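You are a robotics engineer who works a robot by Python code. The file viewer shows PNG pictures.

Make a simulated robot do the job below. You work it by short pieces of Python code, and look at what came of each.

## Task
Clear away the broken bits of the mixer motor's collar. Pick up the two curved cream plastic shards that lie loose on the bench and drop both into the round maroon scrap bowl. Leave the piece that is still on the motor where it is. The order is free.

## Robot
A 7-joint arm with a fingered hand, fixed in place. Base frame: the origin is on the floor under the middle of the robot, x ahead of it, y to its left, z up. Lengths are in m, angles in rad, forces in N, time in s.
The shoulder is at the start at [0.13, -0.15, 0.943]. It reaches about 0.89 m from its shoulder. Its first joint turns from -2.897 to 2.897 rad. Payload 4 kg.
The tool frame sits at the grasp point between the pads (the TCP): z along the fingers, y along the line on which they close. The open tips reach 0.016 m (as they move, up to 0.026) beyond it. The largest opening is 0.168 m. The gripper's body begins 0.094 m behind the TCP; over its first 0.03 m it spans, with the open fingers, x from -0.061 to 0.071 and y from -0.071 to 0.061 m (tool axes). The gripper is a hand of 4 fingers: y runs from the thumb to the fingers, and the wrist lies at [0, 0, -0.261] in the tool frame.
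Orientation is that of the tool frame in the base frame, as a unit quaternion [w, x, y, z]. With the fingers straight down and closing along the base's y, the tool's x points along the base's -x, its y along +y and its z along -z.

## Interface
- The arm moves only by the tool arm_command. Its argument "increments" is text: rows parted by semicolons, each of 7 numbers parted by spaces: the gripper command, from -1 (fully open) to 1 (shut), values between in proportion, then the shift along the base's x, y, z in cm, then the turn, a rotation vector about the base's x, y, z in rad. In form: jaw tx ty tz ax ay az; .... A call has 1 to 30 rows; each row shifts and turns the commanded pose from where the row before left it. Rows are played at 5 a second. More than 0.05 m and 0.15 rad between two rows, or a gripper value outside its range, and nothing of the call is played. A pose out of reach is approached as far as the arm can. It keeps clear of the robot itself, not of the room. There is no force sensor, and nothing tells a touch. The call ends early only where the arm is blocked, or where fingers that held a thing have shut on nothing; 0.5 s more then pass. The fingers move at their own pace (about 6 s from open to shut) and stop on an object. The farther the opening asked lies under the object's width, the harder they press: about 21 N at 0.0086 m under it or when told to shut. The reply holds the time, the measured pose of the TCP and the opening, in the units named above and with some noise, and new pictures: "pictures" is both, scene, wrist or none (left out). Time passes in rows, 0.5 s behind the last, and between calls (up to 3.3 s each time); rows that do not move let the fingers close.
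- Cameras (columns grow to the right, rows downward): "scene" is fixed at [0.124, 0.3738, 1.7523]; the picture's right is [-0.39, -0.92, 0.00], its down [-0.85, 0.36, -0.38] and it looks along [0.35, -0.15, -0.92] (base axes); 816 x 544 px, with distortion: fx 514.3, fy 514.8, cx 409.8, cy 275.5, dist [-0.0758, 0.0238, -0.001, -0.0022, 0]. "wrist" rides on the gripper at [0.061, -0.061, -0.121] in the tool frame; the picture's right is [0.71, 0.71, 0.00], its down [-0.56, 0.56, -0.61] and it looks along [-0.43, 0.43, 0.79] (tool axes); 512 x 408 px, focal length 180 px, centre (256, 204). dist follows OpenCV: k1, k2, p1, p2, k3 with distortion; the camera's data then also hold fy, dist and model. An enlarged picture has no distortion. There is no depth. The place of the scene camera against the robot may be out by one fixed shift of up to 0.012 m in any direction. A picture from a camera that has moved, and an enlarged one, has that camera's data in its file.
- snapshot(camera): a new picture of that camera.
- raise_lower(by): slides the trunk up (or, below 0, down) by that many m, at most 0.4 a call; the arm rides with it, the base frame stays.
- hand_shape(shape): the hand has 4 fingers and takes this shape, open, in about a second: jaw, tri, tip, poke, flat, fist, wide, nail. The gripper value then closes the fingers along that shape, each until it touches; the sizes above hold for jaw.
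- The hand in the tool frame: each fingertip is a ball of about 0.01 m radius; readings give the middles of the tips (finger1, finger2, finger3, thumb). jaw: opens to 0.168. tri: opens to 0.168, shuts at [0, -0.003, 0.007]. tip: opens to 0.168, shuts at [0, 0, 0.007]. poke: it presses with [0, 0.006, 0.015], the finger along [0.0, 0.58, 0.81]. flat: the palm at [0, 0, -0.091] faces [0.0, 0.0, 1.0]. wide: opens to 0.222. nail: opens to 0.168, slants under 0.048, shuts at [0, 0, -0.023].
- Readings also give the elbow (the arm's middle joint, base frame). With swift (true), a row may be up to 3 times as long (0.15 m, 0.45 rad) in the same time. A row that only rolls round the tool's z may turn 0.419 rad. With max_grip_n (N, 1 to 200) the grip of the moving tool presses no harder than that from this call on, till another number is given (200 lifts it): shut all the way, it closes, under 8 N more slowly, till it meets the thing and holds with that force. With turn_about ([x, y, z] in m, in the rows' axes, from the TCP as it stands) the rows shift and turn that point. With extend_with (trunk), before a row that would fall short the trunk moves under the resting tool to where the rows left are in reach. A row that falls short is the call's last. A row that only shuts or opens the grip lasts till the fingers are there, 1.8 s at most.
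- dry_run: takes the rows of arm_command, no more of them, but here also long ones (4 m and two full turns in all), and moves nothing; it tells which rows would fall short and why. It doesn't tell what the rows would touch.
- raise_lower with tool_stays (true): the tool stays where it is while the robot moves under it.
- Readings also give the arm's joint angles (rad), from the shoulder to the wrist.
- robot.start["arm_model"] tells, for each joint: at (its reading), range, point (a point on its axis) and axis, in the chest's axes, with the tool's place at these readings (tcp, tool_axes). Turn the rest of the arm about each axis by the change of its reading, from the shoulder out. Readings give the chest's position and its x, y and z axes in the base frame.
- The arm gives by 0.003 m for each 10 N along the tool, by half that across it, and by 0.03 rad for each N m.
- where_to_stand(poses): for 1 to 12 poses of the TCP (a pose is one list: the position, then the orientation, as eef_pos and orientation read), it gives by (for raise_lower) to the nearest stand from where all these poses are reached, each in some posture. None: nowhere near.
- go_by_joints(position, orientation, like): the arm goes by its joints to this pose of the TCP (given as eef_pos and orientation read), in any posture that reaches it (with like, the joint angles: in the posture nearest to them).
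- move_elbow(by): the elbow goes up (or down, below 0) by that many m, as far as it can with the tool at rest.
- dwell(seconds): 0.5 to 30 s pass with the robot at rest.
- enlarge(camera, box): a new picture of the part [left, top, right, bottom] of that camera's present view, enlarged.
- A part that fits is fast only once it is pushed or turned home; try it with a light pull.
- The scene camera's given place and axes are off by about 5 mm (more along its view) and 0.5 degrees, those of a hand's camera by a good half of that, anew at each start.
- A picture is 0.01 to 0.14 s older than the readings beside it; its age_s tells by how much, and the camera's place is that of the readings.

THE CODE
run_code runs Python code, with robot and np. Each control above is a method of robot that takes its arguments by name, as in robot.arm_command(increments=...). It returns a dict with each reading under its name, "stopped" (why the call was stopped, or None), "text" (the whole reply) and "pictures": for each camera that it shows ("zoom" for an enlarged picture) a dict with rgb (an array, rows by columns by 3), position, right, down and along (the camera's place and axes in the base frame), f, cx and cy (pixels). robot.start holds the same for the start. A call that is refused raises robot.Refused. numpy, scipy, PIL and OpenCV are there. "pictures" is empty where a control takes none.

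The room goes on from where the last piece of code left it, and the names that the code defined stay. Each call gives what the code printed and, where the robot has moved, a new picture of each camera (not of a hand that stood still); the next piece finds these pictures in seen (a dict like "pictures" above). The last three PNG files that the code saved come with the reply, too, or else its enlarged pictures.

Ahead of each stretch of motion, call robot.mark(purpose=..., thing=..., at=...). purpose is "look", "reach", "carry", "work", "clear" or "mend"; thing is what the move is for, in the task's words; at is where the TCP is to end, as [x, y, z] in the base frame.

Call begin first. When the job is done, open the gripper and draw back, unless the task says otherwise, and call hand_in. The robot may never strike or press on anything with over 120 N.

Request:
begin()

```text
The code runs in /workdir/runs/start0.
clock: 0.0
eef_pos: [0.3829, -0.1168, 1.0611]
orientation: [0.0, 0.0, 1.0, 0.001]
finger_gap: 0.1682
shape: jaw
fingertips: [[0.093, -0.0004, 0.0076], [-0.0007, 0.0926, 0.0068], [-0.0927, -0.0002, 0.0072], [-0.0005, -0.0935, 0.0073]]
joint angles: [1.134, -1.161, -0.243, 1.813, -0.365, 1.571, -1.18]
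elbow: [0.1045, -0.1522, 1.2871]
trunk travel left (down, up): [-0.507, 0.083]
chest position: [0.0001, -0.0003, 1.0231]
chest axes: [[1.0, 0.0004, 0.0], [-0.0004, 1.0, 0.0], [0.0, 0.0, 1.0]]
at 0 s; pictures: scene, wrist
```

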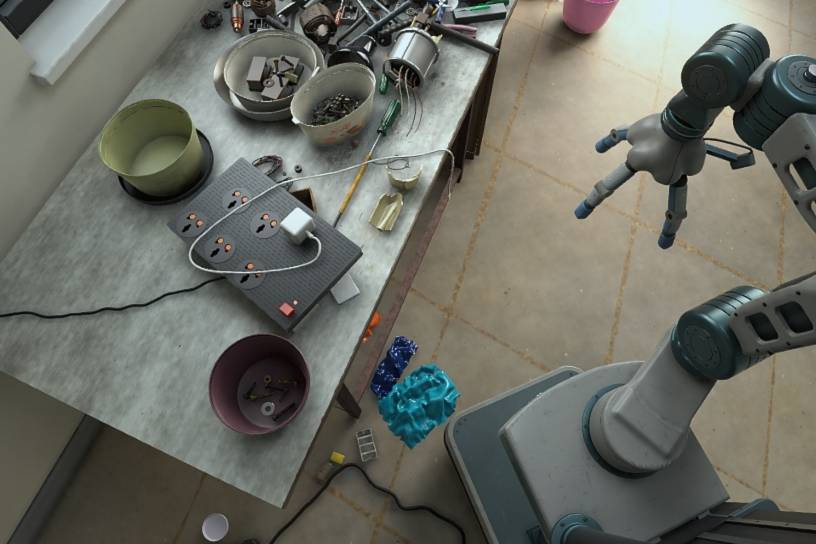

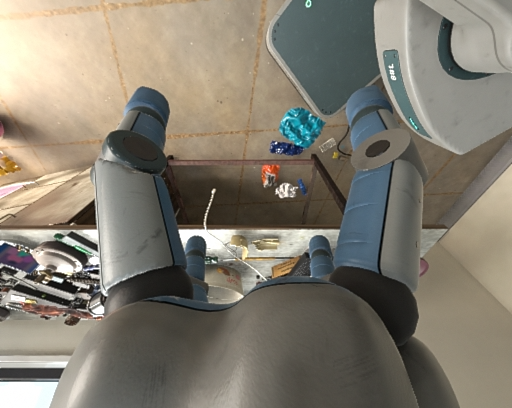

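```python
from PIL import Image
print(robot.start.keys())
for k,v in robot.start.items():
    if k!='pictures': print(k, v)
for c,p in robot.start['pictures'].items():
    print(c, {k:v for k,v in p.items() if k!='rgb'})
r1=robot.enlarge(camera='scene', box=[340,130,476,250])
r2=robot.enlarge(camera='scene', box=[190,310,350,450])
r3=robot.enlarge(camera='scene', box=[300,0,520,160])
for r in (r1,r2,r3):
    print({k:v for k,v in r['pictures']['zoom'].items() if k!='rgb'}, r['pictures']['zoom']['rgb'].shape)
```

```text
dict_keys(['stopped', 'text', 'clock', 'eef_pos', 'orientation', 'finger_gap', 'shape', 'fingertips', 'joint angles', 'elbow', 'trunk travel left (down, up)', 'chest position', 'chest axes', 'pictures', 'arm_model'])
stopped None
text clock: 0.0
eef_pos: [0.3829, -0.1168, 1.0611]
orientation: [0.0, 0.0, 1.0, 0.001]
finger_gap: 0.1682
shape: jaw
fingertips: [[0.093, -0.0004, 0.0076], [-0.0007, 0.0926, 0.0068], [-0.0927, -0.0002, 0.0072], [-0.0005, -0.0935, 0.0073]]
joint angles: [1.134, -1.161, -0.243, 1.813, -0.365, 1.571, -1.18]
elbow: [0.1045, -0.1522, 1.2871]
trunk travel left (down, up): [-0.507, 0.083]
chest position: [0.0001, -0.0003, 1.0231]
chest axes: [[1.0, 0.0004, 0.0], [-0.0004, 1.0, 0.0], [0.0, 0.0, 1.0]]
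clock 0.0
eef_pos [0.3829, -0.1168, 1.0611]
orientation [0.0, 0.0, 1.0, 0.001]
finger_gap 0.1682
shape jaw
fingertips [[0.093, -0.0004, 0.0076], [-0.0007, 0.0926, 0.0068], [-0.0927, -0.0002, 0.0072], [-0.0005, -0.0935, 0.0073]]
joint angles [1.134, -1.161, -0.243, 1.813, -0.365, 1.571, -1.18]
elbow [0.1045, -0.1522, 1.2871]
trunk travel left (down, up) [-0.507, 0.083]
chest position [0.0001, -0.0003, 1.0231]
chest axes [[1.0, 0.0004, 0.0], [-0.0004, 1.0, 0.0], [0.0, 0.0, 1.0]]
arm_model {'at': [1.13516, -1.16117, -0.24225, 1.81287, -0.36442, 1.57097, -1.18072], 'range': [[-2.86234, 2.86234], [-2.35619, 2.35619], [-1.46608, 2.05949], [0.03491, 2.56563], [-1.46608, 1.46608], [-2.00713, 2.00713], [-3.00197, 3.00197]], 'point': [[0.06, 0.0, -0.1597], [0.1301, -0.1505, -0.0797], [0.1301, -0.1505, 0.0001], [0.1021, -0.1512, 0.2633], [0.3135, -0.1457, 0.2993], [0.3828, -0.1172, 0.2993], [0.3828, -0.1172, 0.2293]], 'axis': [[0.0, 0.0, -1.0], [0.0, 0.0, -1.0], [-0.026, 0.9997, 0.0], [-0.026, 0.9997, 0.0], [0.0001, 0.0, -1.0], [-0.3806, 0.9248, -0.0001], [0.0, -0.0001, -1.0]], 'slides': [False, False, False, False, False, False, False], 'tcp': [0.3828, -0.1172, 0.0385], 'tool_axes': [[-1.0, -0.0003, 0.0], [-0.0003, 1.0, -0.0001], [0.0, -0.0001, -1.0]]}
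scene {'position': array([0.124 , 0.3738, 1.7523]), 'right': array([-0.3901, -0.9208,  0.    ]), 'down': array([-0.8511,  0.3606, -0.3816]), 'along': array([ 0.3514, -0.1489, -0.9243]), 'f': 514.3, 'cx': 409.8, 'cy': 275.5, 'fy': 514.8, 'dist': array([-0.0758,  0.0238, -0.001 , -0.0022,  0.    ]), 'model': 'radial', 'age_s': 0.026}
wrist {'position': array([ 0.3207, -0.1788,  1.1818]), 'right': array([-7.071e-01,  7.071e-01, -1.000e-04]), 'down': array([0.5571, 0.5571, 0.6158]), 'along': array([ 0.4355,  0.4354, -0.7879]), 'f': 179.6, 'cx': 256.0, 'cy': 204.0, 'age_s': 0.024}
{'position': array([0.124 , 0.3738, 1.7523]), 'right': array([-0.3901, -0.9208,  0.    ]), 'down': array([-0.8511,  0.3606, -0.3816]), 'along': array([ 0.3514, -0.1489, -0.9243]), 'f': 2305.3, 'cx': 415.4, 'cy': 656.0, 'age_s': 0.026} (542, 816, 3)
{'position': array([0.124 , 0.3738, 1.7523]), 'right': array([-0.3901, -0.9208,  0.    ]), 'down': array([-0.8511,  0.3606, -0.3816]), 'along': array([ 0.3514, -0.1489, -0.9243]), 'f': 1941.3, 'cx': 943.3, 'cy': -130.2, 'age_s': 0.026} (542, 816, 3)
{'position': array([0.124 , 0.3738, 1.7523]), 'right': array([-0.3901, -0.9208,  0.    ]), 'down': array([-0.8511,  0.3606, -0.3816]), 'along': array([ 0.3514, -0.1489, -0.9243]), 'f': 1679.9, 'cx': 405.5, 'cy': 919.9, 'age_s': 0.026} (542, 816, 3)
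at 0 s; pictures: 002_zoom.png, 003_zoom.png, 004_zoom.png
```

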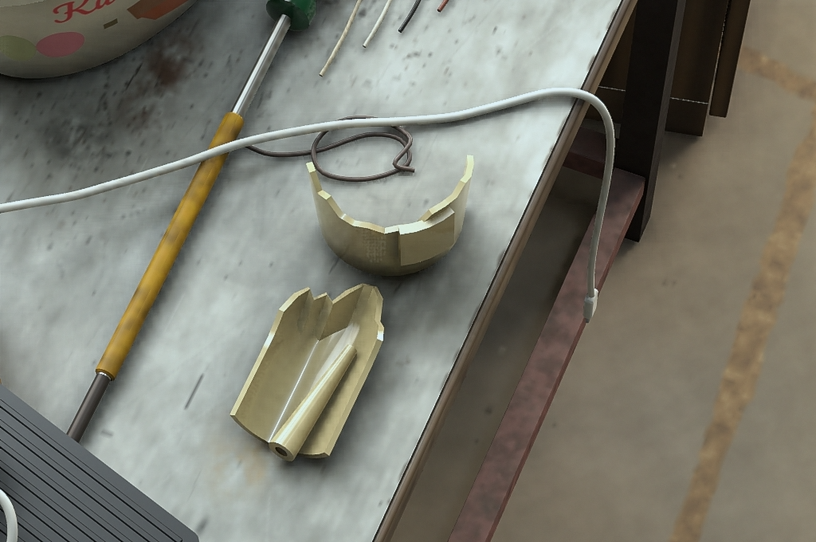

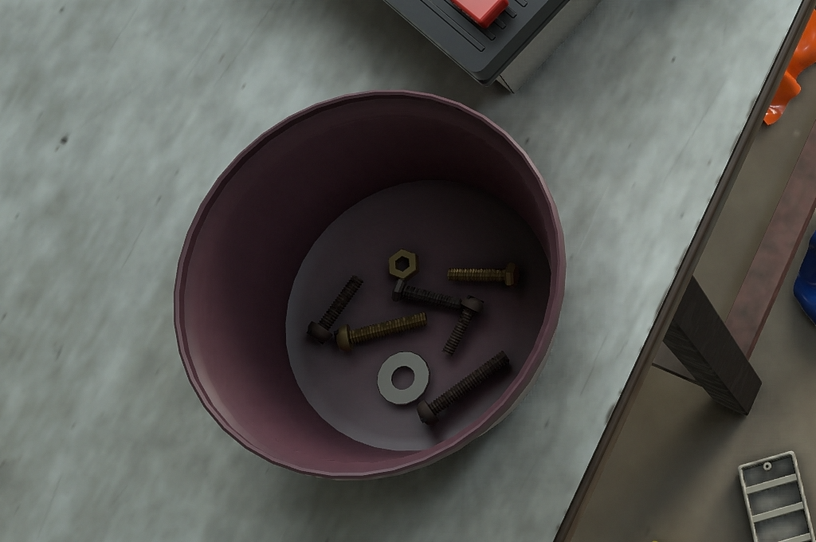

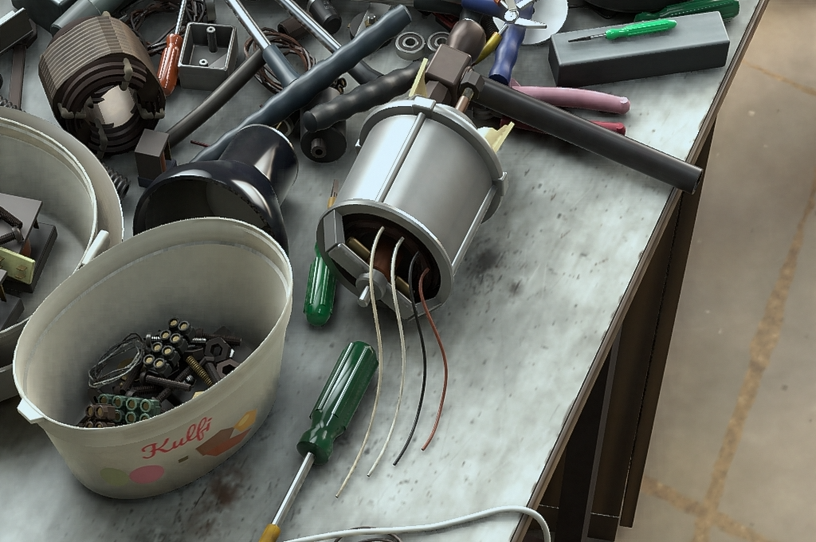

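```python
ZS=r1['pictures']['zoom']; ZB=r2['pictures']['zoom']
w1=robot.enlarge(camera='wrist', box=[190,180,310,290])
w2=robot.enlarge(camera='scene', box=[360,150,440,240])
w3=robot.enlarge(camera='wrist', box=[215,220,295,270])
for r in (w1,w2,w3):
    print({k:v for k,v in r['pictures']['zoom'].items() if k!='rgb'}, r['pictures']['zoom']['rgb'].shape)
```

```text
{'position': array([ 0.3207, -0.1788,  1.1818]), 'right': array([-7.071e-01,  7.071e-01, -1.000e-04]), 'down': array([0.5571, 0.5571, 0.6158]), 'along': array([ 0.4355,  0.4354, -0.7879]), 'f': 666.3, 'cx': 278.3, 'cy': 89.0, 'age_s': 0.024} (408, 512, 3)
{'position': array([0.124 , 0.3738, 1.7523]), 'right': array([-0.3901, -0.9208,  0.    ]), 'down': array([-0.8511,  0.3606, -0.3816]), 'along': array([ 0.3514, -0.1489, -0.9243]), 'f': 3081.8, 'cx': 466.6, 'cy': 754.5, 'age_s': 0.026} (542, 816, 3)
{'position': array([ 0.3207, -0.1788,  1.1818]), 'right': array([-7.071e-01,  7.071e-01, -1.000e-04]), 'down': array([0.5571, 0.5571, 0.6158]), 'along': array([ 0.4355,  0.4354, -0.7879]), 'f': 1149.7, 'cx': 262.4, 'cy': -58.4, 'age_s': 0.024} (408, 512, 3)
at 0 s; pictures: 005_zoom.png, 006_zoom.png, 007_zoom.png
```

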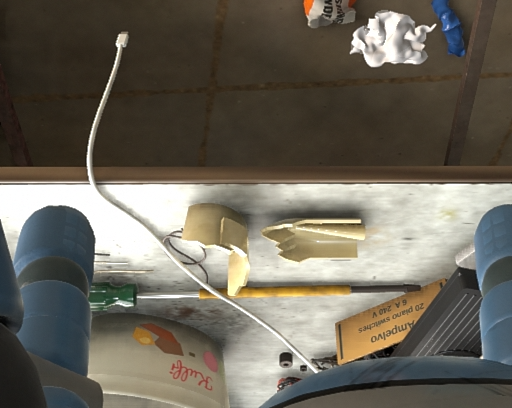

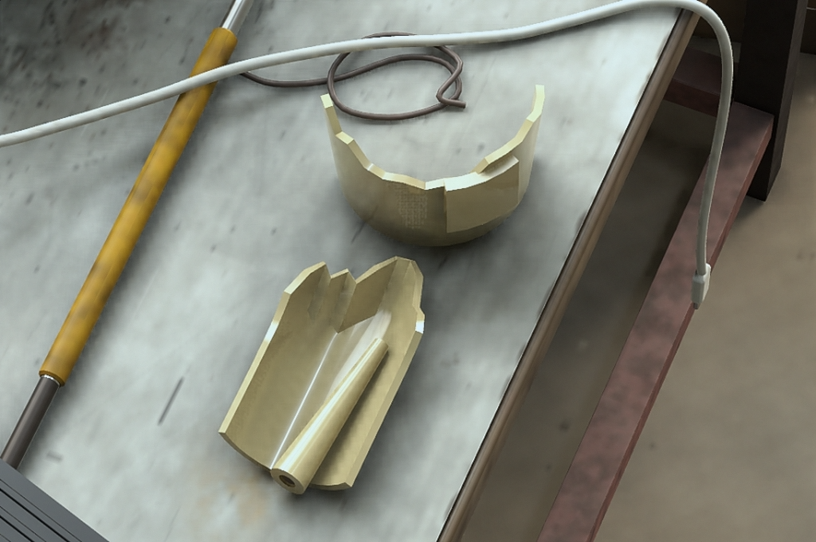

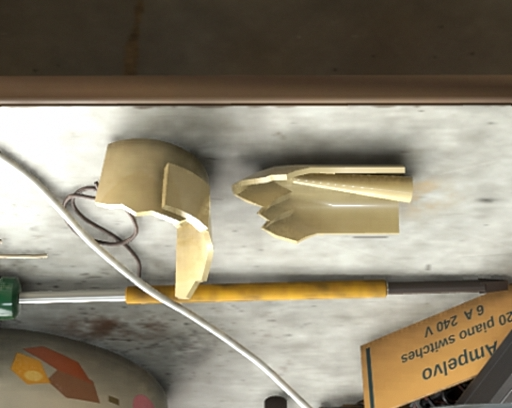

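```python
S=w2['pictures']['zoom']; W=w3['pictures']['zoom']
def ray(p,uv):
    d=p['along']+p['right']*(uv[0]-p['cx'])/p['f']+p['down']*(uv[1]-p['cy'])/p['f']
    return np.array(p['position']), d/np.linalg.norm(d)
def tri(*obs):
    A=np.zeros((3,3));b=np.zeros(3);R=[]
    for p,uv in obs:
        o,d=ray(p,uv);M=np.eye(3)-np.outer(d,d);A+=M;b+=M@o;R.append((o,M))
    x=np.linalg.solve(A,b)
    return x.round(4), [round(float(np.linalg.norm(M@(x-o))),4) for o,M in R]
def onz(p,uv,z):
    o,d=ray(p,uv); return o+d*(z-o[2])/d[2]
def proj(p,x):
    v=np.array(x)-p['position']; z=v@p['along']
    return np.array([p['cx']+p['f']*(v@p['right'])/z,p['cy']+p['f']*(v@p['down'])/z])
for n,a,b in [('sleeve1',(223,33),(128,296)),('sleeve2',(52,376),(386,289)),('A tipL',(325,96),(183,298)),('A tipR',(540,87),(98,201)),('B cL',(221,433),(399,233)),('B cR',(352,487),(404,169)),('boss',(287,481),(412,188)),('B tip',(400,259),(234,188)),('B tip2',(324,263),(266,228)),('wire end',(465,105),(96,183))]:
    print(n,tri((S,a),(W,b)))
```

```text
sleeve1 (array([0.8056, 0.1861, 0.7666]), [0.0042, 0.0042])
sleeve2 (array([0.6935, 0.2965, 0.7622]), [0.0037, 0.0037])
A tipL (array([0.7354, 0.1703, 0.8102]), [0.0041, 0.0041])
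A tipR (array([0.7167, 0.0933, 0.7984]), [0.0035, 0.0035])
B cL (array([0.6426, 0.2492, 0.7733]), [0.0027, 0.0027])
B cR (array([0.6068, 0.2133, 0.7696]), [0.0019, 0.0019])
boss (array([0.619 , 0.2334, 0.7648]), [0.0033, 0.0033])
B tip (array([0.687 , 0.1616, 0.7671]), [0.0035, 0.0035])
B tip2 (array([0.6906, 0.19  , 0.7768]), [0.0037, 0.0037])
wire end (array([0.7459, 0.1109, 0.7583]), [0.0031, 0.0031])
at 0 s; pictures: none, as the robot has not moved
```

```python
import cv2
from scipy.optimize import least_squares
ZT=0.757
rim=[(175,310),(190,225),(240,152),(320,103),(400,91),(470,108),(530,160),(560,225),(563,290),(540,365),(490,430),(420,468),(340,478),(270,460),(210,410),(185,360)]
bot=[(286,330),(295,280),(330,222),(380,190),(430,180),(480,188),(300,390),(340,432),(400,451),(525,220)]
def fitc(P):
    P=np.array(P)[:,:2]
    r=least_squares(lambda c:np.linalg.norm(P-c[:2],axis=1)-c[2],[*P.mean(0),0.05]);return r.x.round(4),np.abs(r.fun).max().round(4)
print('bottom',fitc([onz(ZB,u,ZT+0.004) for u in bot]))
for z in (0.82,0.84,0.85,0.86,0.87,0.88): print(z,fitc([onz(ZB,u,z) for u in rim]))
baseA=[(336,175),(345,200),(370,226),(400,241),(440,246),(480,236),(510,214),(528,185)]
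print('A base',fitc([onz(S,u,ZT) for u in baseA]))
sc=robot.start['pictures']['scene']
def projd(p,X):
    v=X-p['position'];z=v@p['along'];x=v@p['right']/z;y=v@p['down']/z
    if 'dist' in p:
        k1,k2,p1,p2,k3=p['dist'];r2=x*x+y*y;k=1+k1*r2+k2*r2**2
        x,y=x*k+2*p1*x*y+p2*(r2+2*x*x),y*k+p1*(r2+2*y*y)+2*p2*x*y
    return p['cx']+p['f']*x,p['cy']+p.get('fy',p['f'])*y
def top(p,z,x0,x1,y0,y1,s,grid=0.05):
    xs=np.arange(x1,x0,-s);ys=np.arange(y1,y0,-s)
    X,Y=np.meshgrid(xs,ys,indexing='ij');u,v=projd(p,np.stack([X,Y,np.full_like(X,z)],-1))
    im=cv2.remap(np.ascontiguousarray(p['rgb']),u.astype('f4'),v.astype('f4'),cv2.INTER_CUBIC)
    for x in np.arange(np.ceil(x0/grid)*grid,x1,grid):
        r=int((x1-x)/s);cv2.line(im,(0,r),(im.shape[1],r),(255,255,0),1);cv2.putText(im,'%.2f'%x,(2,r-2),0,0.4,(255,0,0))
    for y in np.arange(np.ceil(y0/grid)*grid,y1,grid):
        c=int((y1-y)/s);cv2.line(im,(c,0),(c,im.shape[0]),(255,255,0),1);cv2.putText(im,'%.2f'%y,(c+2,12),0,0.4,(255,0,0))
    return im
big=robot.enlarge(camera='scene', box=[190,110,490,450])['pictures']['zoom']
Image.fromarray(top(big,ZT,0.25,0.9,-0.02,0.75,0.0008)).save('top.png')
mid=robot.enlarge(camera='scene', box=[290,170,440,320])['pictures']['zoom']
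Image.fromarray(mid['rgb']).save('mid.png')
ww=robot.enlarge(camera='wrist', box=[260,210,350,290])['pictures']['zoom']
Image.fromarray(ww['rgb']).save('ww.png')
```

```text
bottom (array([0.3816, 0.5514, 0.0677]), np.float64(0.0007))
0.82 (array([0.391 , 0.5578, 0.0926]), np.float64(0.002))
0.84 (array([0.3852, 0.5539, 0.0906]), np.float64(0.0019))
0.85 (array([0.3824, 0.5519, 0.0897]), np.float64(0.0019))
0.86 (array([0.3795, 0.5499, 0.0887]), np.float64(0.0019))
0.87 (array([0.3766, 0.548 , 0.0877]), np.float64(0.0019))
0.88 (array([0.3738, 0.546 , 0.0867]), np.float64(0.0019))
A base (array([0.7317, 0.13  , 0.0374]), np.float64(0.0002))
at 0 s; pictures: top.png, mid.png, ww.png
```

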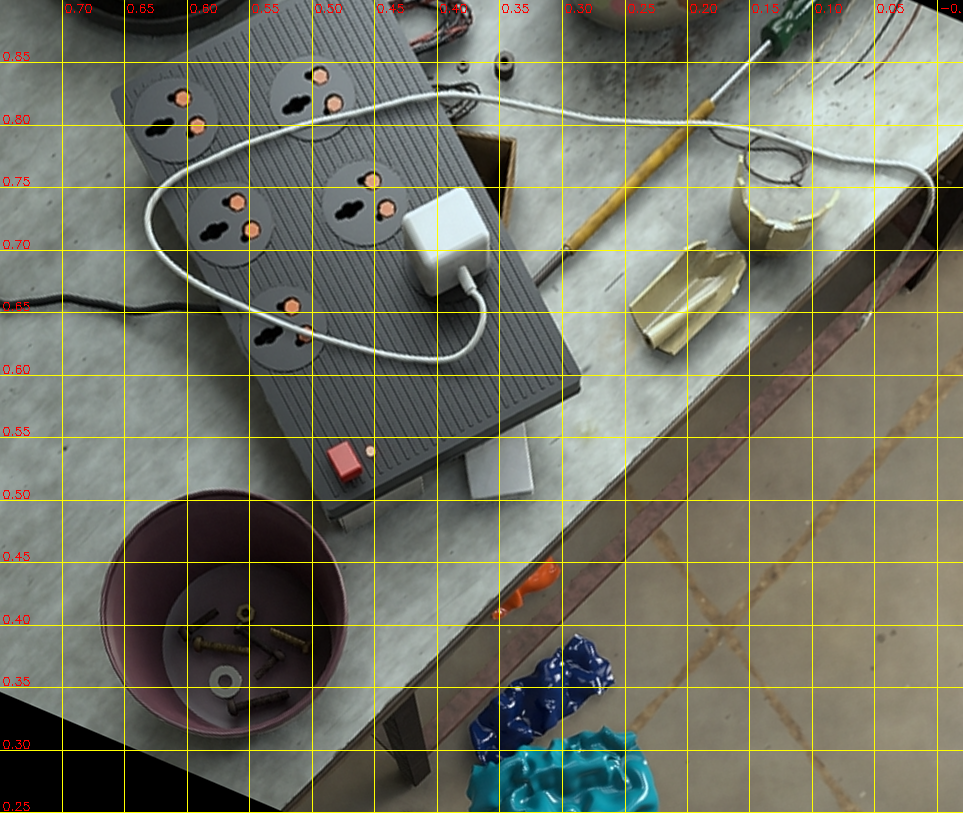

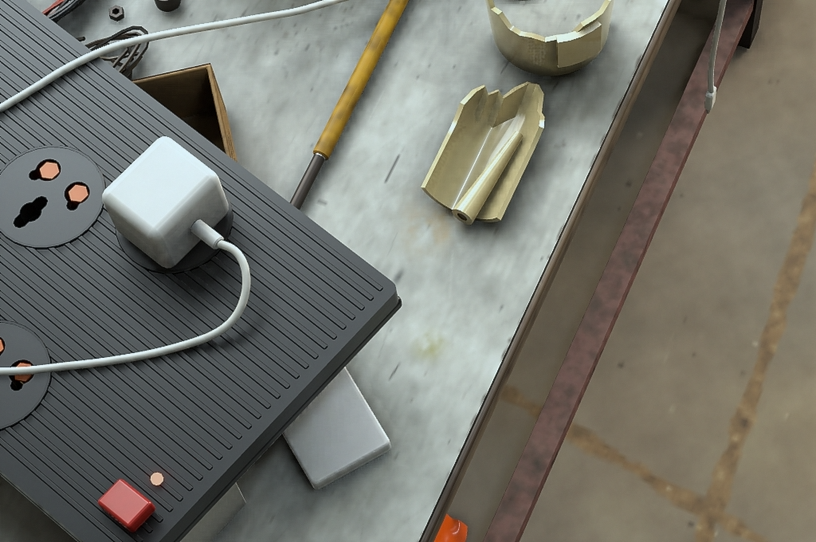

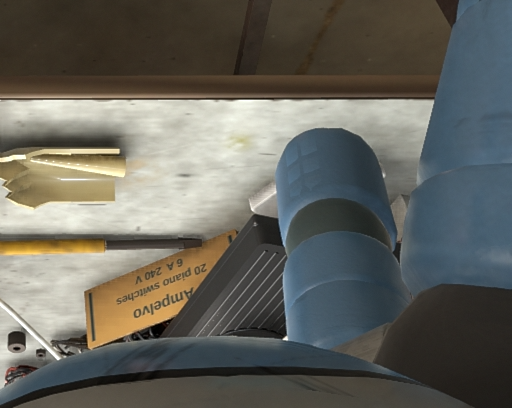

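```python
print('board corner',tri((mid,(397,288)),(ww,(255,222))))
print('box corner top',tri((mid,(210,65)),(ww,(89,347))))
print('stain',tri((mid,(430,347)),(ww,(240,140))))
print('nut',tri((mid,(117,13)),(ww,(41,354))))
# table edge
for u in [(690,10),(560,275),(440,538)]: print('edge',onz(S,u,ZT).round(4))
for u in [(0,104),(256,104),(511,103)]: print('edgeW',onz(W,u,ZT).round(4))
# cable: intersect curves
cs=[(0,140),(100,115),(200,80),(250,63),(330,48),(400,40),(480,38),(540,28),(600,12),(650,2)]
cw=[(0,152),(30,175),(60,208),(100,250),(140,283),(200,322),(250,360),(300,402)]
def dens(c,n=40):
    c=np.array(c,float);return np.concatenate([np.linspace(c[i],c[i+1],n) for i in range(len(c)-1)])
for a in cs:
    best=min(((tri((S,a),(W,b))) for b in dens(cw)),key=lambda t:t[1][0]);print('cable',a,best)
Image.fromarray(cv2.resize(W['rgb'][120:320,70:430],None,fx=3,fy=3,interpolation=cv2.INTER_CUBIC)).save('a.png')
Image.fromarray(cv2.resize(S['rgb'][60:510,200:570],None,fx=2,fy=2,interpolation=cv2.INTER_CUBIC)).save('b.png')
```

```text
board corner (array([0.5647, 0.2905, 0.8124]), [0.0058, 0.0058])
box corner top (array([0.7523, 0.3401, 0.803 ]), [0.0037, 0.0037])
stain (array([0.5526, 0.2805, 0.7531]), [0.0031, 0.0031])
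nut (array([0.8411, 0.3805, 0.758 ]), [0.0042, 0.0042])
edge [0.7564 0.0117 0.757 ]
edge [0.6671 0.1058 0.757 ]
edge [0.5837 0.1894 0.757 ]
edgeW [0.7302 0.035  0.757 ]
edgeW [0.6347 0.1304 0.757 ]
edgeW [0.5392 0.2248 0.757 ]
cable (0, 140) (array([0.8055, 0.2782, 0.7559]), [0.0, 0.0])
cable (100, 115) (array([0.8038, 0.2386, 0.7522]), [0.0001, 0.0001])
cable (200, 80) (array([0.8105, 0.1958, 0.7422]), [0.0, 0.0])
cable (250, 63) (array([0.8264, 0.1703, 0.7184]), [0.0, 0.0])
cable (330, 48) (array([0.8521, 0.1275, 0.6717]), [0.0, 0.0])
cable (400, 40) (array([0.8352, 0.1024, 0.6854]), [0.0, 0.0])
cable (480, 38) (array([0.8027, 0.0804, 0.7164]), [0.0002, 0.0002])
cable (540, 28) (array([0.7779, 0.0655, 0.743 ]), [0.0023, 0.0023])
cable (600, 12) (array([0.7552, 0.051 , 0.7691]), [0.0055, 0.0055])
cable (650, 2) (array([0.7367, 0.0397, 0.7895]), [0.0074, 0.0074])
at 0 s; pictures: a.png, b.png
```

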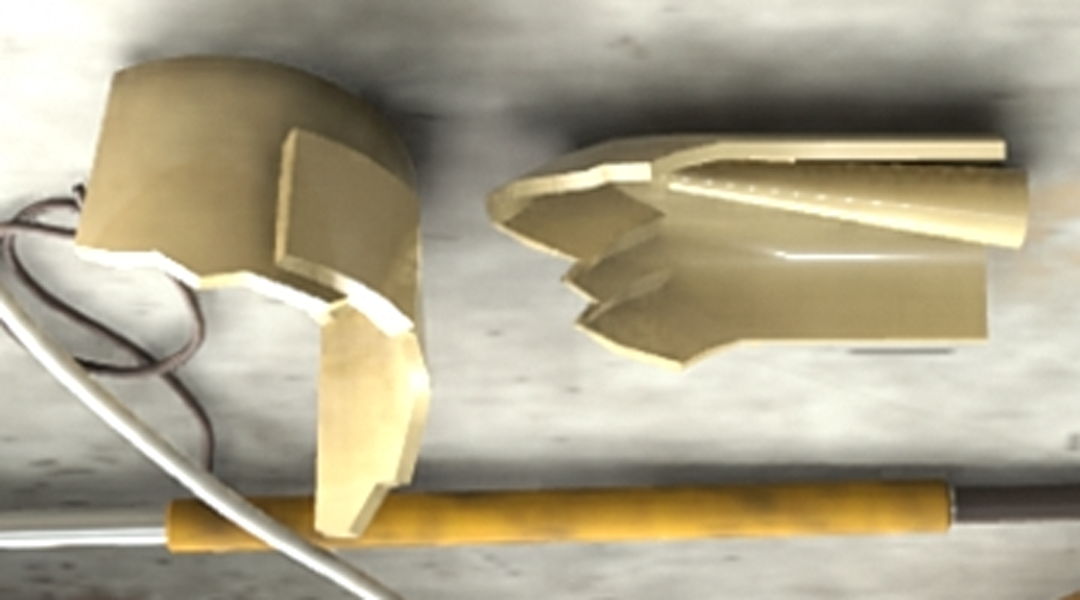

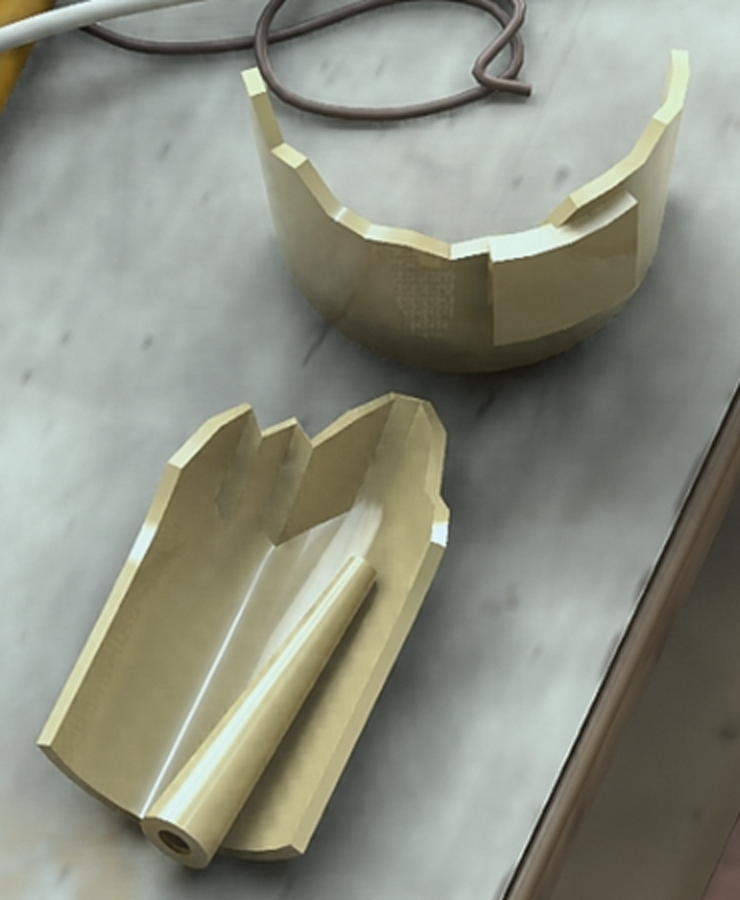

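```python
from scipy.spatial.transform import Rotation as Rot
def Rq(q): return Rot.from_quat([q[1],q[2],q[3],q[0]])
def Rdown(th):
    t=np.radians(th);y=np.array([np.cos(t),np.sin(t),0]);z=np.array([0,0,-1.]);return Rot.from_matrix(np.stack([np.cross(y,z),y,z],1))
def g_of(w): return float(np.clip(1-2*w/0.168,-1,1))
cur={'p':np.array(robot.start['eef_pos']),'R':Rq(robot.start['orientation'])}
def bez(P,n=400):
    P=[np.array(p,float) for p in P];t=np.linspace(0,1,n)[:,None]
    while len(P)>1: P=[(1-t)*a+t*b for a,b in zip(P[:-1],P[1:])]
    return P[0]
def plan(ctrl,R1,g,n,rs=(0,1),ease=0.25):
    C=bez([cur['p']]+list(ctrl));L=np.r_[0,np.cumsum(np.linalg.norm(np.diff(C,axis=0),axis=1))]
    t=(np.arange(n)+.5)/n;v=np.minimum(1,np.minimum(t,1-t)/ease) if ease else np.ones(n)
    s=np.r_[0,np.cumsum(v)]/v.sum()
    P=np.stack([np.interp(s*L[-1],L,C[:,i]) for i in range(3)],1)
    rv=(R1*cur['R'].inv()).as_rotvec();a=np.clip((s-rs[0])/(rs[1]-rs[0]),0,1)
    G=np.broadcast_to(g,n)
    rows=['%.4f '%G[i]+' '.join('%.3f'%x for x in (P[i+1]-P[i])*100)+' '+' '.join('%.5f'%x for x in rv*(a[i+1]-a[i])) for i in range(n)]
    print('max step',np.linalg.norm(np.diff(P,axis=0),axis=1).max().round(4),'max rot',(np.linalg.norm(rv)*np.diff(a).max()).round(3))
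    return dict(rows='; '.join(rows),p=P[-1],R=R1,P=P)
def go(pl,**kw):
    r=robot.arm_command(increments=pl['rows'],**kw);cur['p']=pl['p'];cur['R']=pl['R'];print(r['text']);return r
pl=plan([[0.55,0.02,1.05],[0.693,0.141,1.0],[0.693,0.141,0.87]],Rdown(-14),g_of(0.036),18,rs=(0,0.92))
print(robot.dry_run(increments=pl['rows'])['text'])
def q_of(R): q=R.as_quat();return [float(q[3]),*map(float,q[:3])]
print(robot.where_to_stand(poses=[[0.693,0.141,0.79]+q_of(Rdown(-14)),[0.382,0.552,0.95]+q_of(Rdown(30)),[0.382,0.552,0.85]+q_of(Rdown(30)),[0.652,0.205,0.78]+q_of(Rdown(60))])['text'])
```

```text
max step 0.0358 max rot 0.146
every row is in reach
fingertips at the last pose, as now bent (base frame): [[0.715, 0.231, 0.863], [0.783, 0.118, 0.863], [0.67, 0.05, 0.863], [0.603, 0.163, 0.864]]
by: None
at 0 s; pictures: scene, wrist
```

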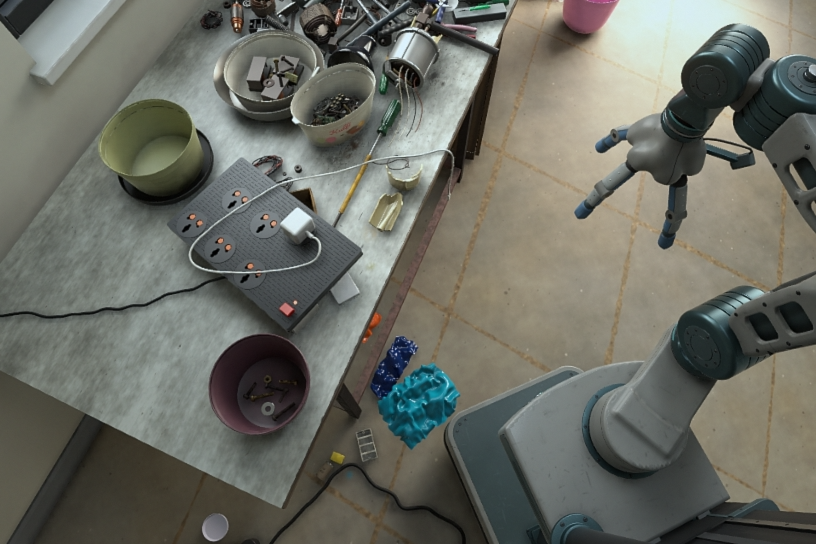

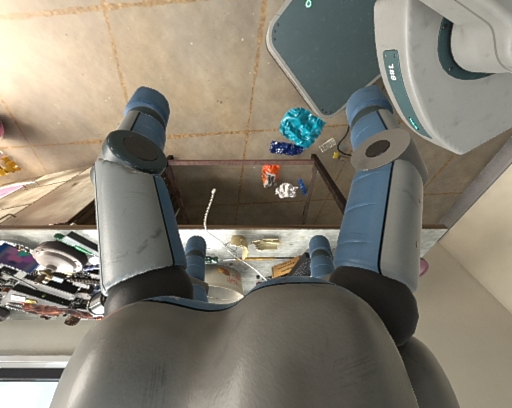

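```python
for p,th in [([0.693,0.141,0.79],-14),([0.382,0.552,0.95],30),([0.382,0.552,0.85],30),([0.382,0.552,0.85],100),([0.652,0.205,0.78],60)]:
    print(p,th,robot.where_to_stand(poses=[p+q_of(Rdown(th))])['text'])
def longrows(seq):
    p=cur['p'];R=cur['R'];o=[]
    for q,R1 in seq:
        q=np.array(q);o.append('0 '+' '.join('%.3f'%x for x in (q-p)*100)+' '+' '.join('%.4f'%x for x in (R1*R.inv()).as_rotvec()));p=q;R=R1
    return '; '.join(o)
print(robot.dry_run(increments=longrows([([0.693,0.141,0.87],Rdown(-14)),([0.693,0.141,0.79],Rdown(-14)),([0.66,0.18,0.95],Rdown(-10)),([0.382,0.552,0.95],Rdown(30)),([0.382,0.552,0.85],Rdown(30))]))['text'])
```

```text
[0.693, 0.141, 0.79] -14 by: None
[0.382, 0.552, 0.95] 30 by: None
[0.382, 0.552, 0.85] 30 by: None
[0.382, 0.552, 0.85] 100 by: None
[0.652, 0.205, 0.78] 60 by: None
every row is in reach
fingertips at the last pose, as now bent (base frame): [[0.335, 0.632, 0.843], [0.462, 0.598, 0.843], [0.428, 0.471, 0.843], [0.301, 0.505, 0.844]]
at 0 s; pictures: scene, wrist
```

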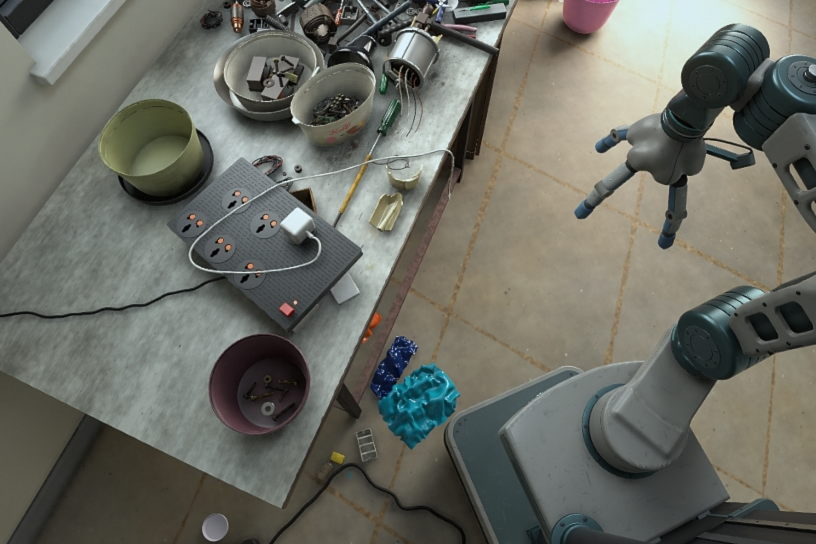

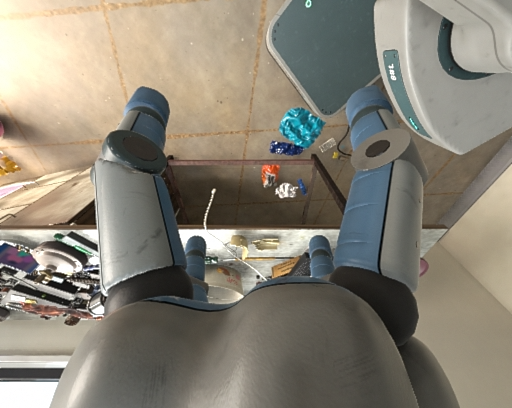

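```python
robot.mark(purpose='reach',thing='standing curved cream plastic shard',at=[0.693,0.141,0.795])
r=robot.hand_shape(shape='tip');print(r['text'])
r=go(pl,pictures='wrist')
W1=r['pictures']['wrist']
Z1=robot.enlarge(camera='wrist',box=[176,100,336,228])['pictures']['zoom']
print({k:v for k,v in Z1.items() if k!='rgb'})
```

```text
clock: 0.9
eef_pos: [0.3828, -0.117, 1.0611]
orientation: [0.0, 0.0, 1.0, 0.001]
finger_gap: 0.1682
shape: tip
fingertips: [[0.1208, 0.0002, -0.0101], [-0.0007, 0.0926, 0.0068], [-0.1215, 0.0007, -0.0094], [-0.0005, -0.0935, 0.0073]]
joint angles: [1.134, -1.161, -0.243, 1.813, -0.365, 1.571, -1.18]
elbow: [0.1045, -0.1522, 1.2871]
trunk travel left (down, up): [-0.507, 0.083]
chest position: [0.0001, -0.0003, 1.0231]
chest axes: [[1.0, -0.0001, 0.0], [0.0001, 1.0, 0.0], [0.0, 0.0, 1.0]]
clock: 5.0
eef_pos: [0.6936, 0.1402, 0.8693]
orientation: [-0.003, 0.788, 0.616, -0.001]
finger_gap: 0.0362
shape: tip
fingertips: [[0.124, -0.0001, -0.013], [-0.0002, 0.0276, 0.0076], [-0.1241, -0.0008, -0.0133], [-0.0003, -0.028, 0.0069]]
joint angles: [0.105, -0.424, 0.785, 1.093, -0.016, 1.265, 0.579]
elbow: [0.4248, 0.0481, 1.1828]
joints allow a turn about the tool's z of: [2.618, -4.712]
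trunk travel left (down, up): [-0.507, 0.083]
chest position: [0.0002, -0.0002, 1.023]
chest axes: [[1.0, 0.0, -0.0001], [0.0, 1.0, -0.0001], [0.0001, 0.0001, 1.0]]
{'position': array([0.6487, 0.2152, 0.9909]), 'right': array([ 0.8575,  0.5145, -0.0017]), 'down': array([ 0.4079, -0.6779,  0.6116]), 'along': array([ 0.3135, -0.5251, -0.7912]), 'f': 572.6, 'cx': 256.0, 'cy': 331.5, 'age_s': 0.055}
at 5 s; pictures: scene, wrist, 023_zoom.png
```

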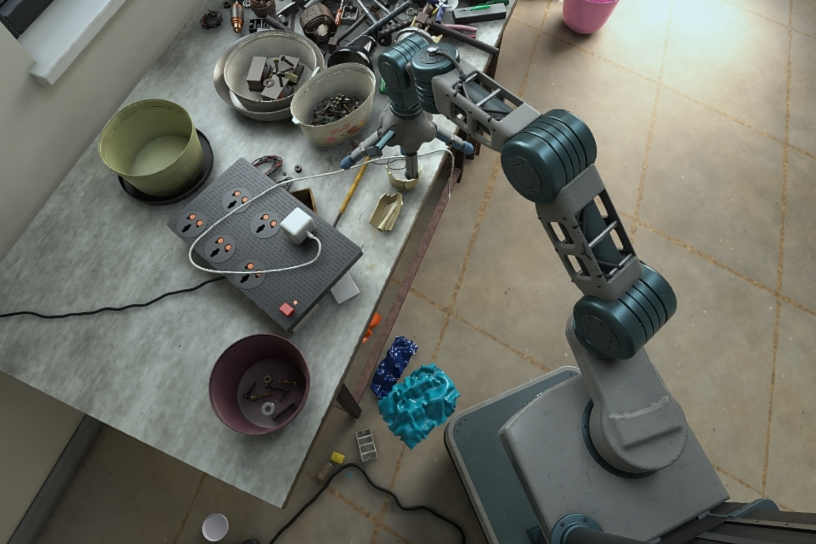

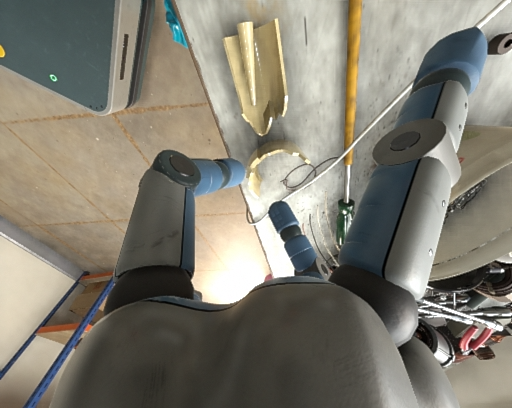

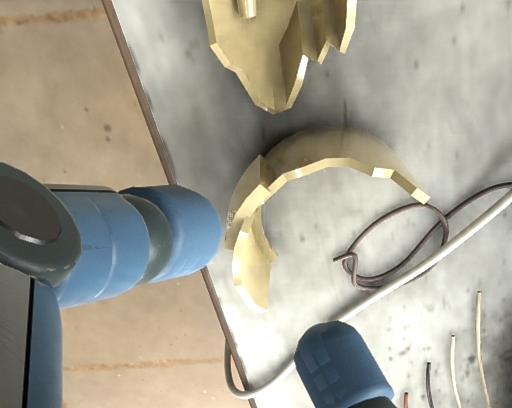

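```python
ZA=robot.enlarge(camera='wrist',box=[236,130,326,202])['pictures']['zoom']
ZB1=robot.enlarge(camera='wrist',box=[180,10,340,140])['pictures']['zoom']
Image.fromarray(cv2.resize(ZA['rgb'],None,fx=2,fy=2,interpolation=cv2.INTER_CUBIC)).save('a.png')
Image.fromarray(cv2.resize(ZB1['rgb'],None,fx=2,fy=2,interpolation=cv2.INTER_CUBIC)).save('b.png')
S2=robot.enlarge(camera='scene',box=[330,100,490,240])['pictures']['zoom']
im=S2['rgb'].copy()
R=Rq(r['orientation']);tips=np.array(r['eef_pos'])+R.apply(r['fingertips'])
for t in tips:
    u=proj(S2,t);rad=0.01*S2['f']/((t-S2['position'])@S2['along']);cv2.circle(im,tuple(int(round(x)) for x in u),int(rad),(255,0,0),1)
Image.fromarray(im).save('c.png')
```

```text
at 5 s; pictures: a.png, b.png, c.png
```

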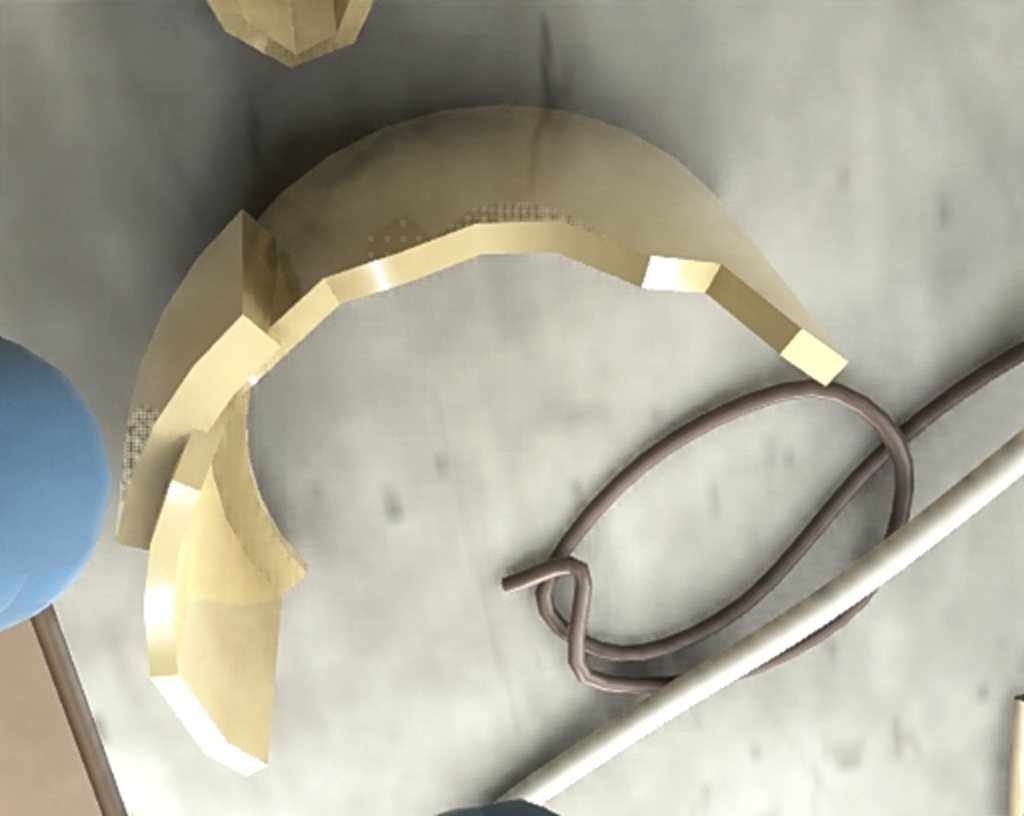

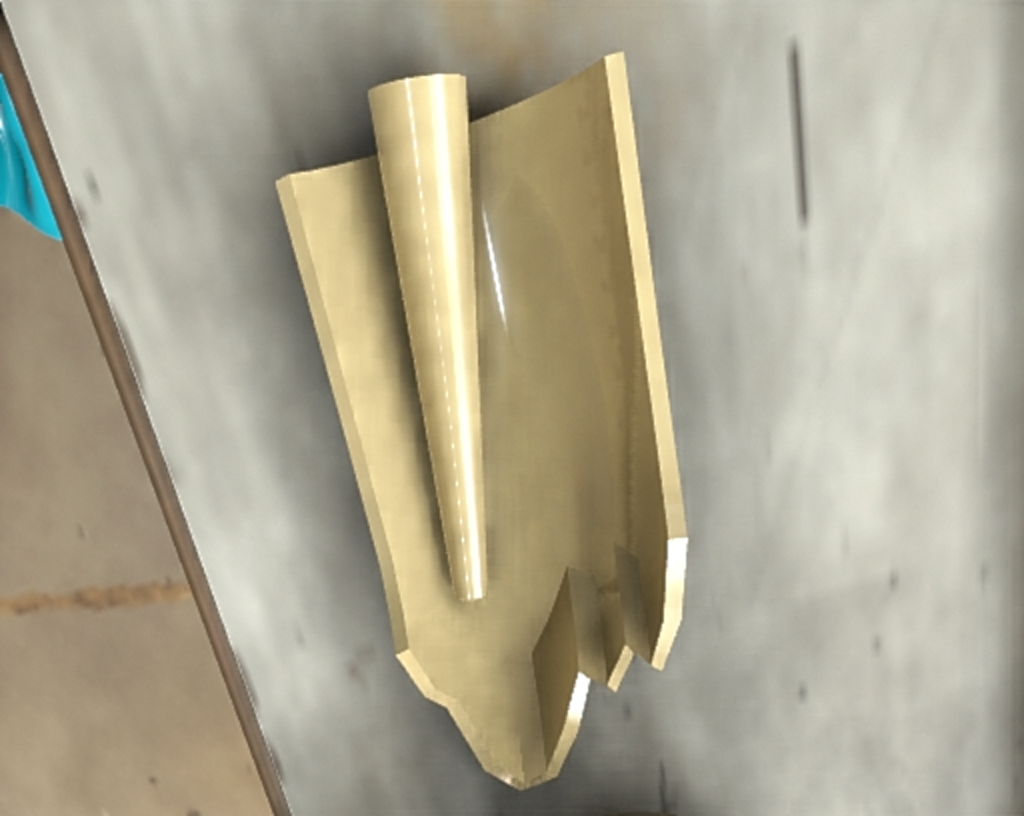

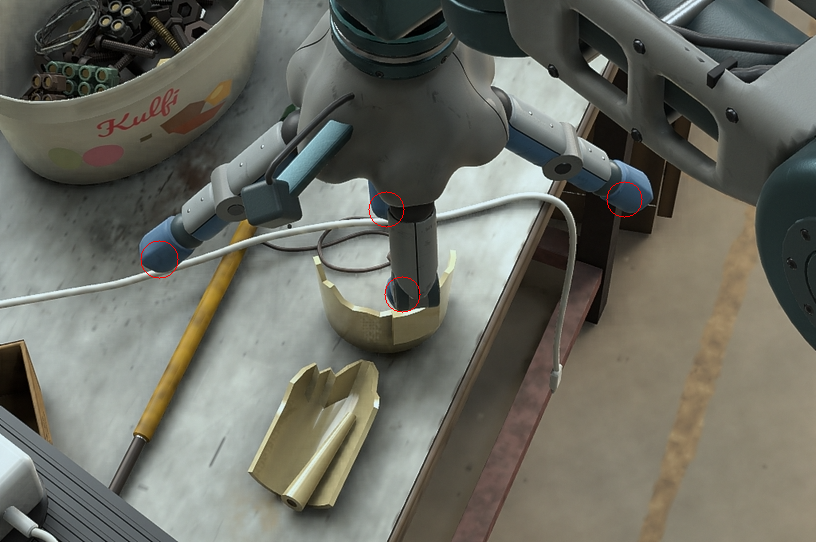

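```python
h=lambda u:(u[0]/2-.25,u[1]/2-.25)
PT={'AtipL':[(ZA,h((847,362))),(S,(321.5,96.5)),(W,(187.3,299))],
'tab1':[(ZA,h((243,316))),(S,(446.5,191.5)),(W,(207.3,228.3))],
'tab2':[(ZA,h((117,542))),(S,(518.5,161.5)),(W,(165.7,205.3))],
'tab3':[(ZA,h((243,210))),(S,(447.5,233))],
'wire':[(ZA,h((504,585))),(S,(465,105.5)),(W,(96.7,182.3))],
'AtipR':[(ZA,h((247,774))),(S,(544.5,86)),(W,(95.7,199.3))],
'BcL':[(ZB1,h((623,53))),(S,(219,432)),(W,(399,233.7))],
'BcR':[(ZB1,h((277,183))),(S,(351.5,488.5)),(W,(404.7,167))],
'scr1':[(ZB1,h((794,40))),(S,(160,424)),(W,(387.3,237))],
'scr2':[(ZB1,h((804,222))),(S,(182,379)),(W,(354,237))],
'BeL':[(ZB1,h((687,538))),(S,(267,337.5)),(W,(315,234.3))],
'BeR':[(ZB1,h((396,655))),(S,(423,333)),(W,(287.3,175))],
'Btip':[(ZB1,h((522,789))),(S,(402,258)),(W,(232.5,189))],
'Atop1':[(ZA,h((326,279))),(S,(424.5,189))],
'Atop2':[(ZA,h((475,225))),(S,(382,179.5))],
'Atop3':[(ZA,h((720,264))),(S,(336,135.5))],
}
for k,v in PT.items(): print(k,tri(*v), tri(*[o for o in v if o[0] is not S]) if len(v)==3 else '')
def adj(p,x):
    q=dict(p)
    if p is S or p is ZB or p is mid or p is S2 or np.allclose(p['position'],S['position']):
        Rr=Rot.from_rotvec(x[3:6]);q['position']=p['position']+x[:3]
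    else:
        M=np.stack([p['right'],p['down'],p['along']],1);Rr=Rot.from_rotvec(M@x[9:12]);q['position']=p['position']+M@x[6:9]
    for a in('right','down','along'):q[a]=Rr.apply(p[a])
    return q
keys=list(PT)
def res(x):
    o=[x[:3]/0.007,x[3:6]/0.006,x[6:9]/0.002,x[9:12]/0.004]
    for i,k in enumerate(keys):
        for p,uv in PT[k]: o.append((proj(adj(p,x),x[12+3*i:15+3*i])-uv)/2.0)
    return np.concatenate(o)
x0=np.r_[np.zeros(12),np.concatenate([tri(*PT[k])[0] for k in keys])]
sol=least_squares(res,x0,loss='soft_l1',x_scale=0.01);X=sol.x
print(X[:12].round(4),np.abs(sol.fun).max())
Q={k:X[12+3*i:15+3*i] for i,k in enumerate(keys)}
for k in keys: print(k,Q[k].round(4),[np.linalg.norm(proj(adj(p,X),Q[k])-uv).round(1) for p,uv in PT[k]])
```

```text
AtipL (array([0.7381, 0.1734, 0.8091]), [0.0034, 0.0043, 0.0061]) (array([0.7389, 0.1758, 0.806 ]), [0.0043, 0.0043])
tab1 (array([0.6895, 0.1446, 0.8013]), [0.0024, 0.0032, 0.0035]) (array([0.69  , 0.1465, 0.7995]), [0.0023, 0.0023])
tab2 (array([0.6909, 0.1162, 0.8016]), [0.0026, 0.0036, 0.0038]) (array([0.6913, 0.1183, 0.8   ]), [0.0025, 0.0025])
tab3 (array([0.6932, 0.1421, 0.7679]), [0.0021, 0.0021]) 
wire (array([0.7497, 0.1125, 0.7544]), [0.0027, 0.004, 0.004]) (array([0.7504, 0.1146, 0.7521]), [0.0025, 0.0025])
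AtipR (array([0.7209, 0.093 , 0.7944]), [0.0027, 0.0042, 0.0044]) (array([0.7212, 0.0952, 0.7927]), [0.0028, 0.0028])
BcL (array([0.6459, 0.2511, 0.7707]), [0.0022, 0.0028, 0.0038]) (array([0.6463, 0.2541, 0.7666]), [0.0022, 0.0022])
BcR (array([0.6096, 0.2149, 0.7649]), [0.0022, 0.0025, 0.0034]) (array([0.6096, 0.2169, 0.7623]), [0.0022, 0.0022])
scr1 (array([0.6667, 0.2677, 0.7531]), [0.0023, 0.0028, 0.0038]) (array([0.6678, 0.2714, 0.7479]), [0.0019, 0.0019])
scr2 (array([0.6811, 0.2534, 0.7531]), [0.0023, 0.0028, 0.0041]) (array([0.682 , 0.2565, 0.7485]), [0.0025, 0.0025])
BeL (array([0.6829, 0.2164, 0.7677]), [0.0099, 0.0037, 0.0066]) (array([0.6834, 0.215 , 0.7707]), [0.0081, 0.0081])
BeR (array([0.6545, 0.1687, 0.772 ]), [0.0025, 0.0032, 0.0039]) (array([0.6548, 0.1707, 0.7695]), [0.0026, 0.0026])
Btip (array([0.688 , 0.1608, 0.7674]), [0.001, 0.0027, 0.0037]) (array([0.6873, 0.1613, 0.7658]), [0.0023, 0.0023])
Atop1 (array([0.6994, 0.1482, 0.7925]), [0.002, 0.002]) 
Atop2 (array([0.7082, 0.1613, 0.7946]), [0.0018, 0.0018]) 
Atop3 (array([0.7292, 0.1713, 0.7998]), [0.0023, 0.0023]) 
[ 0.0026 -0.     -0.0042  0.0005  0.0016  0.003  -0.0014 -0.0006 -0.0009
 -0.0028 -0.0036  0.0015] 19.890584100778568
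AtipL [0.7414 0.1728 0.8061] [np.float64(0.9), np.float64(1.2), np.float64(6.3)]
tab1 [0.6899 0.1447 0.8007] [np.float64(0.2), np.float64(0.4), np.float64(1.0)]
tab2 [0.6913 0.1162 0.8011] [np.float64(0.2), np.float64(0.5), np.float64(0.4)]
tab3 [0.6899 0.1447 0.7725] [np.float64(0.3), np.float64(0.5)]
wire [0.7505 0.1123 0.7533] [np.float64(0.4), np.float64(0.5), np.float64(0.1)]
AtipR [0.7216 0.0927 0.7939] [np.float64(0.3), np.float64(0.7), np.float64(1.3)]
BcL [0.6463 0.2515 0.7704] [np.float64(0.3), np.float64(0.2), np.float64(0.5)]
BcR [0.6099 0.2151 0.7648] [np.float64(0.4), np.float64(0.8), np.float64(0.9)]
scr1 [0.6672 0.2682 0.7526] [np.float64(0.9), np.float64(0.8), np.float64(1.6)]
scr2 [0.6819 0.2537 0.752 ] [np.float64(0.3), np.float64(0.4), np.float64(0.1)]
BeL [0.6824 0.2188 0.7673] [np.float64(39.8), np.float64(12.6), np.float64(2.4)]
BeR [0.6548 0.1689 0.7717] [np.float64(0.2), np.float64(0.3), np.float64(0.1)]
Btip [0.6882 0.1603 0.7672] [np.float64(3.4), np.float64(8.0), np.float64(1.0)]
Atop1 [0.6956 0.1511 0.7976] [np.float64(0.2), np.float64(0.3)]
Atop2 [0.7048 0.1635 0.7985] [np.float64(0.4), np.float64(0.8)]
Atop3 [0.7264 0.1732 0.8018] [np.float64(0.5), np.float64(1.0)]
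at 5 s; pictures: none, as the robot has not moved
```

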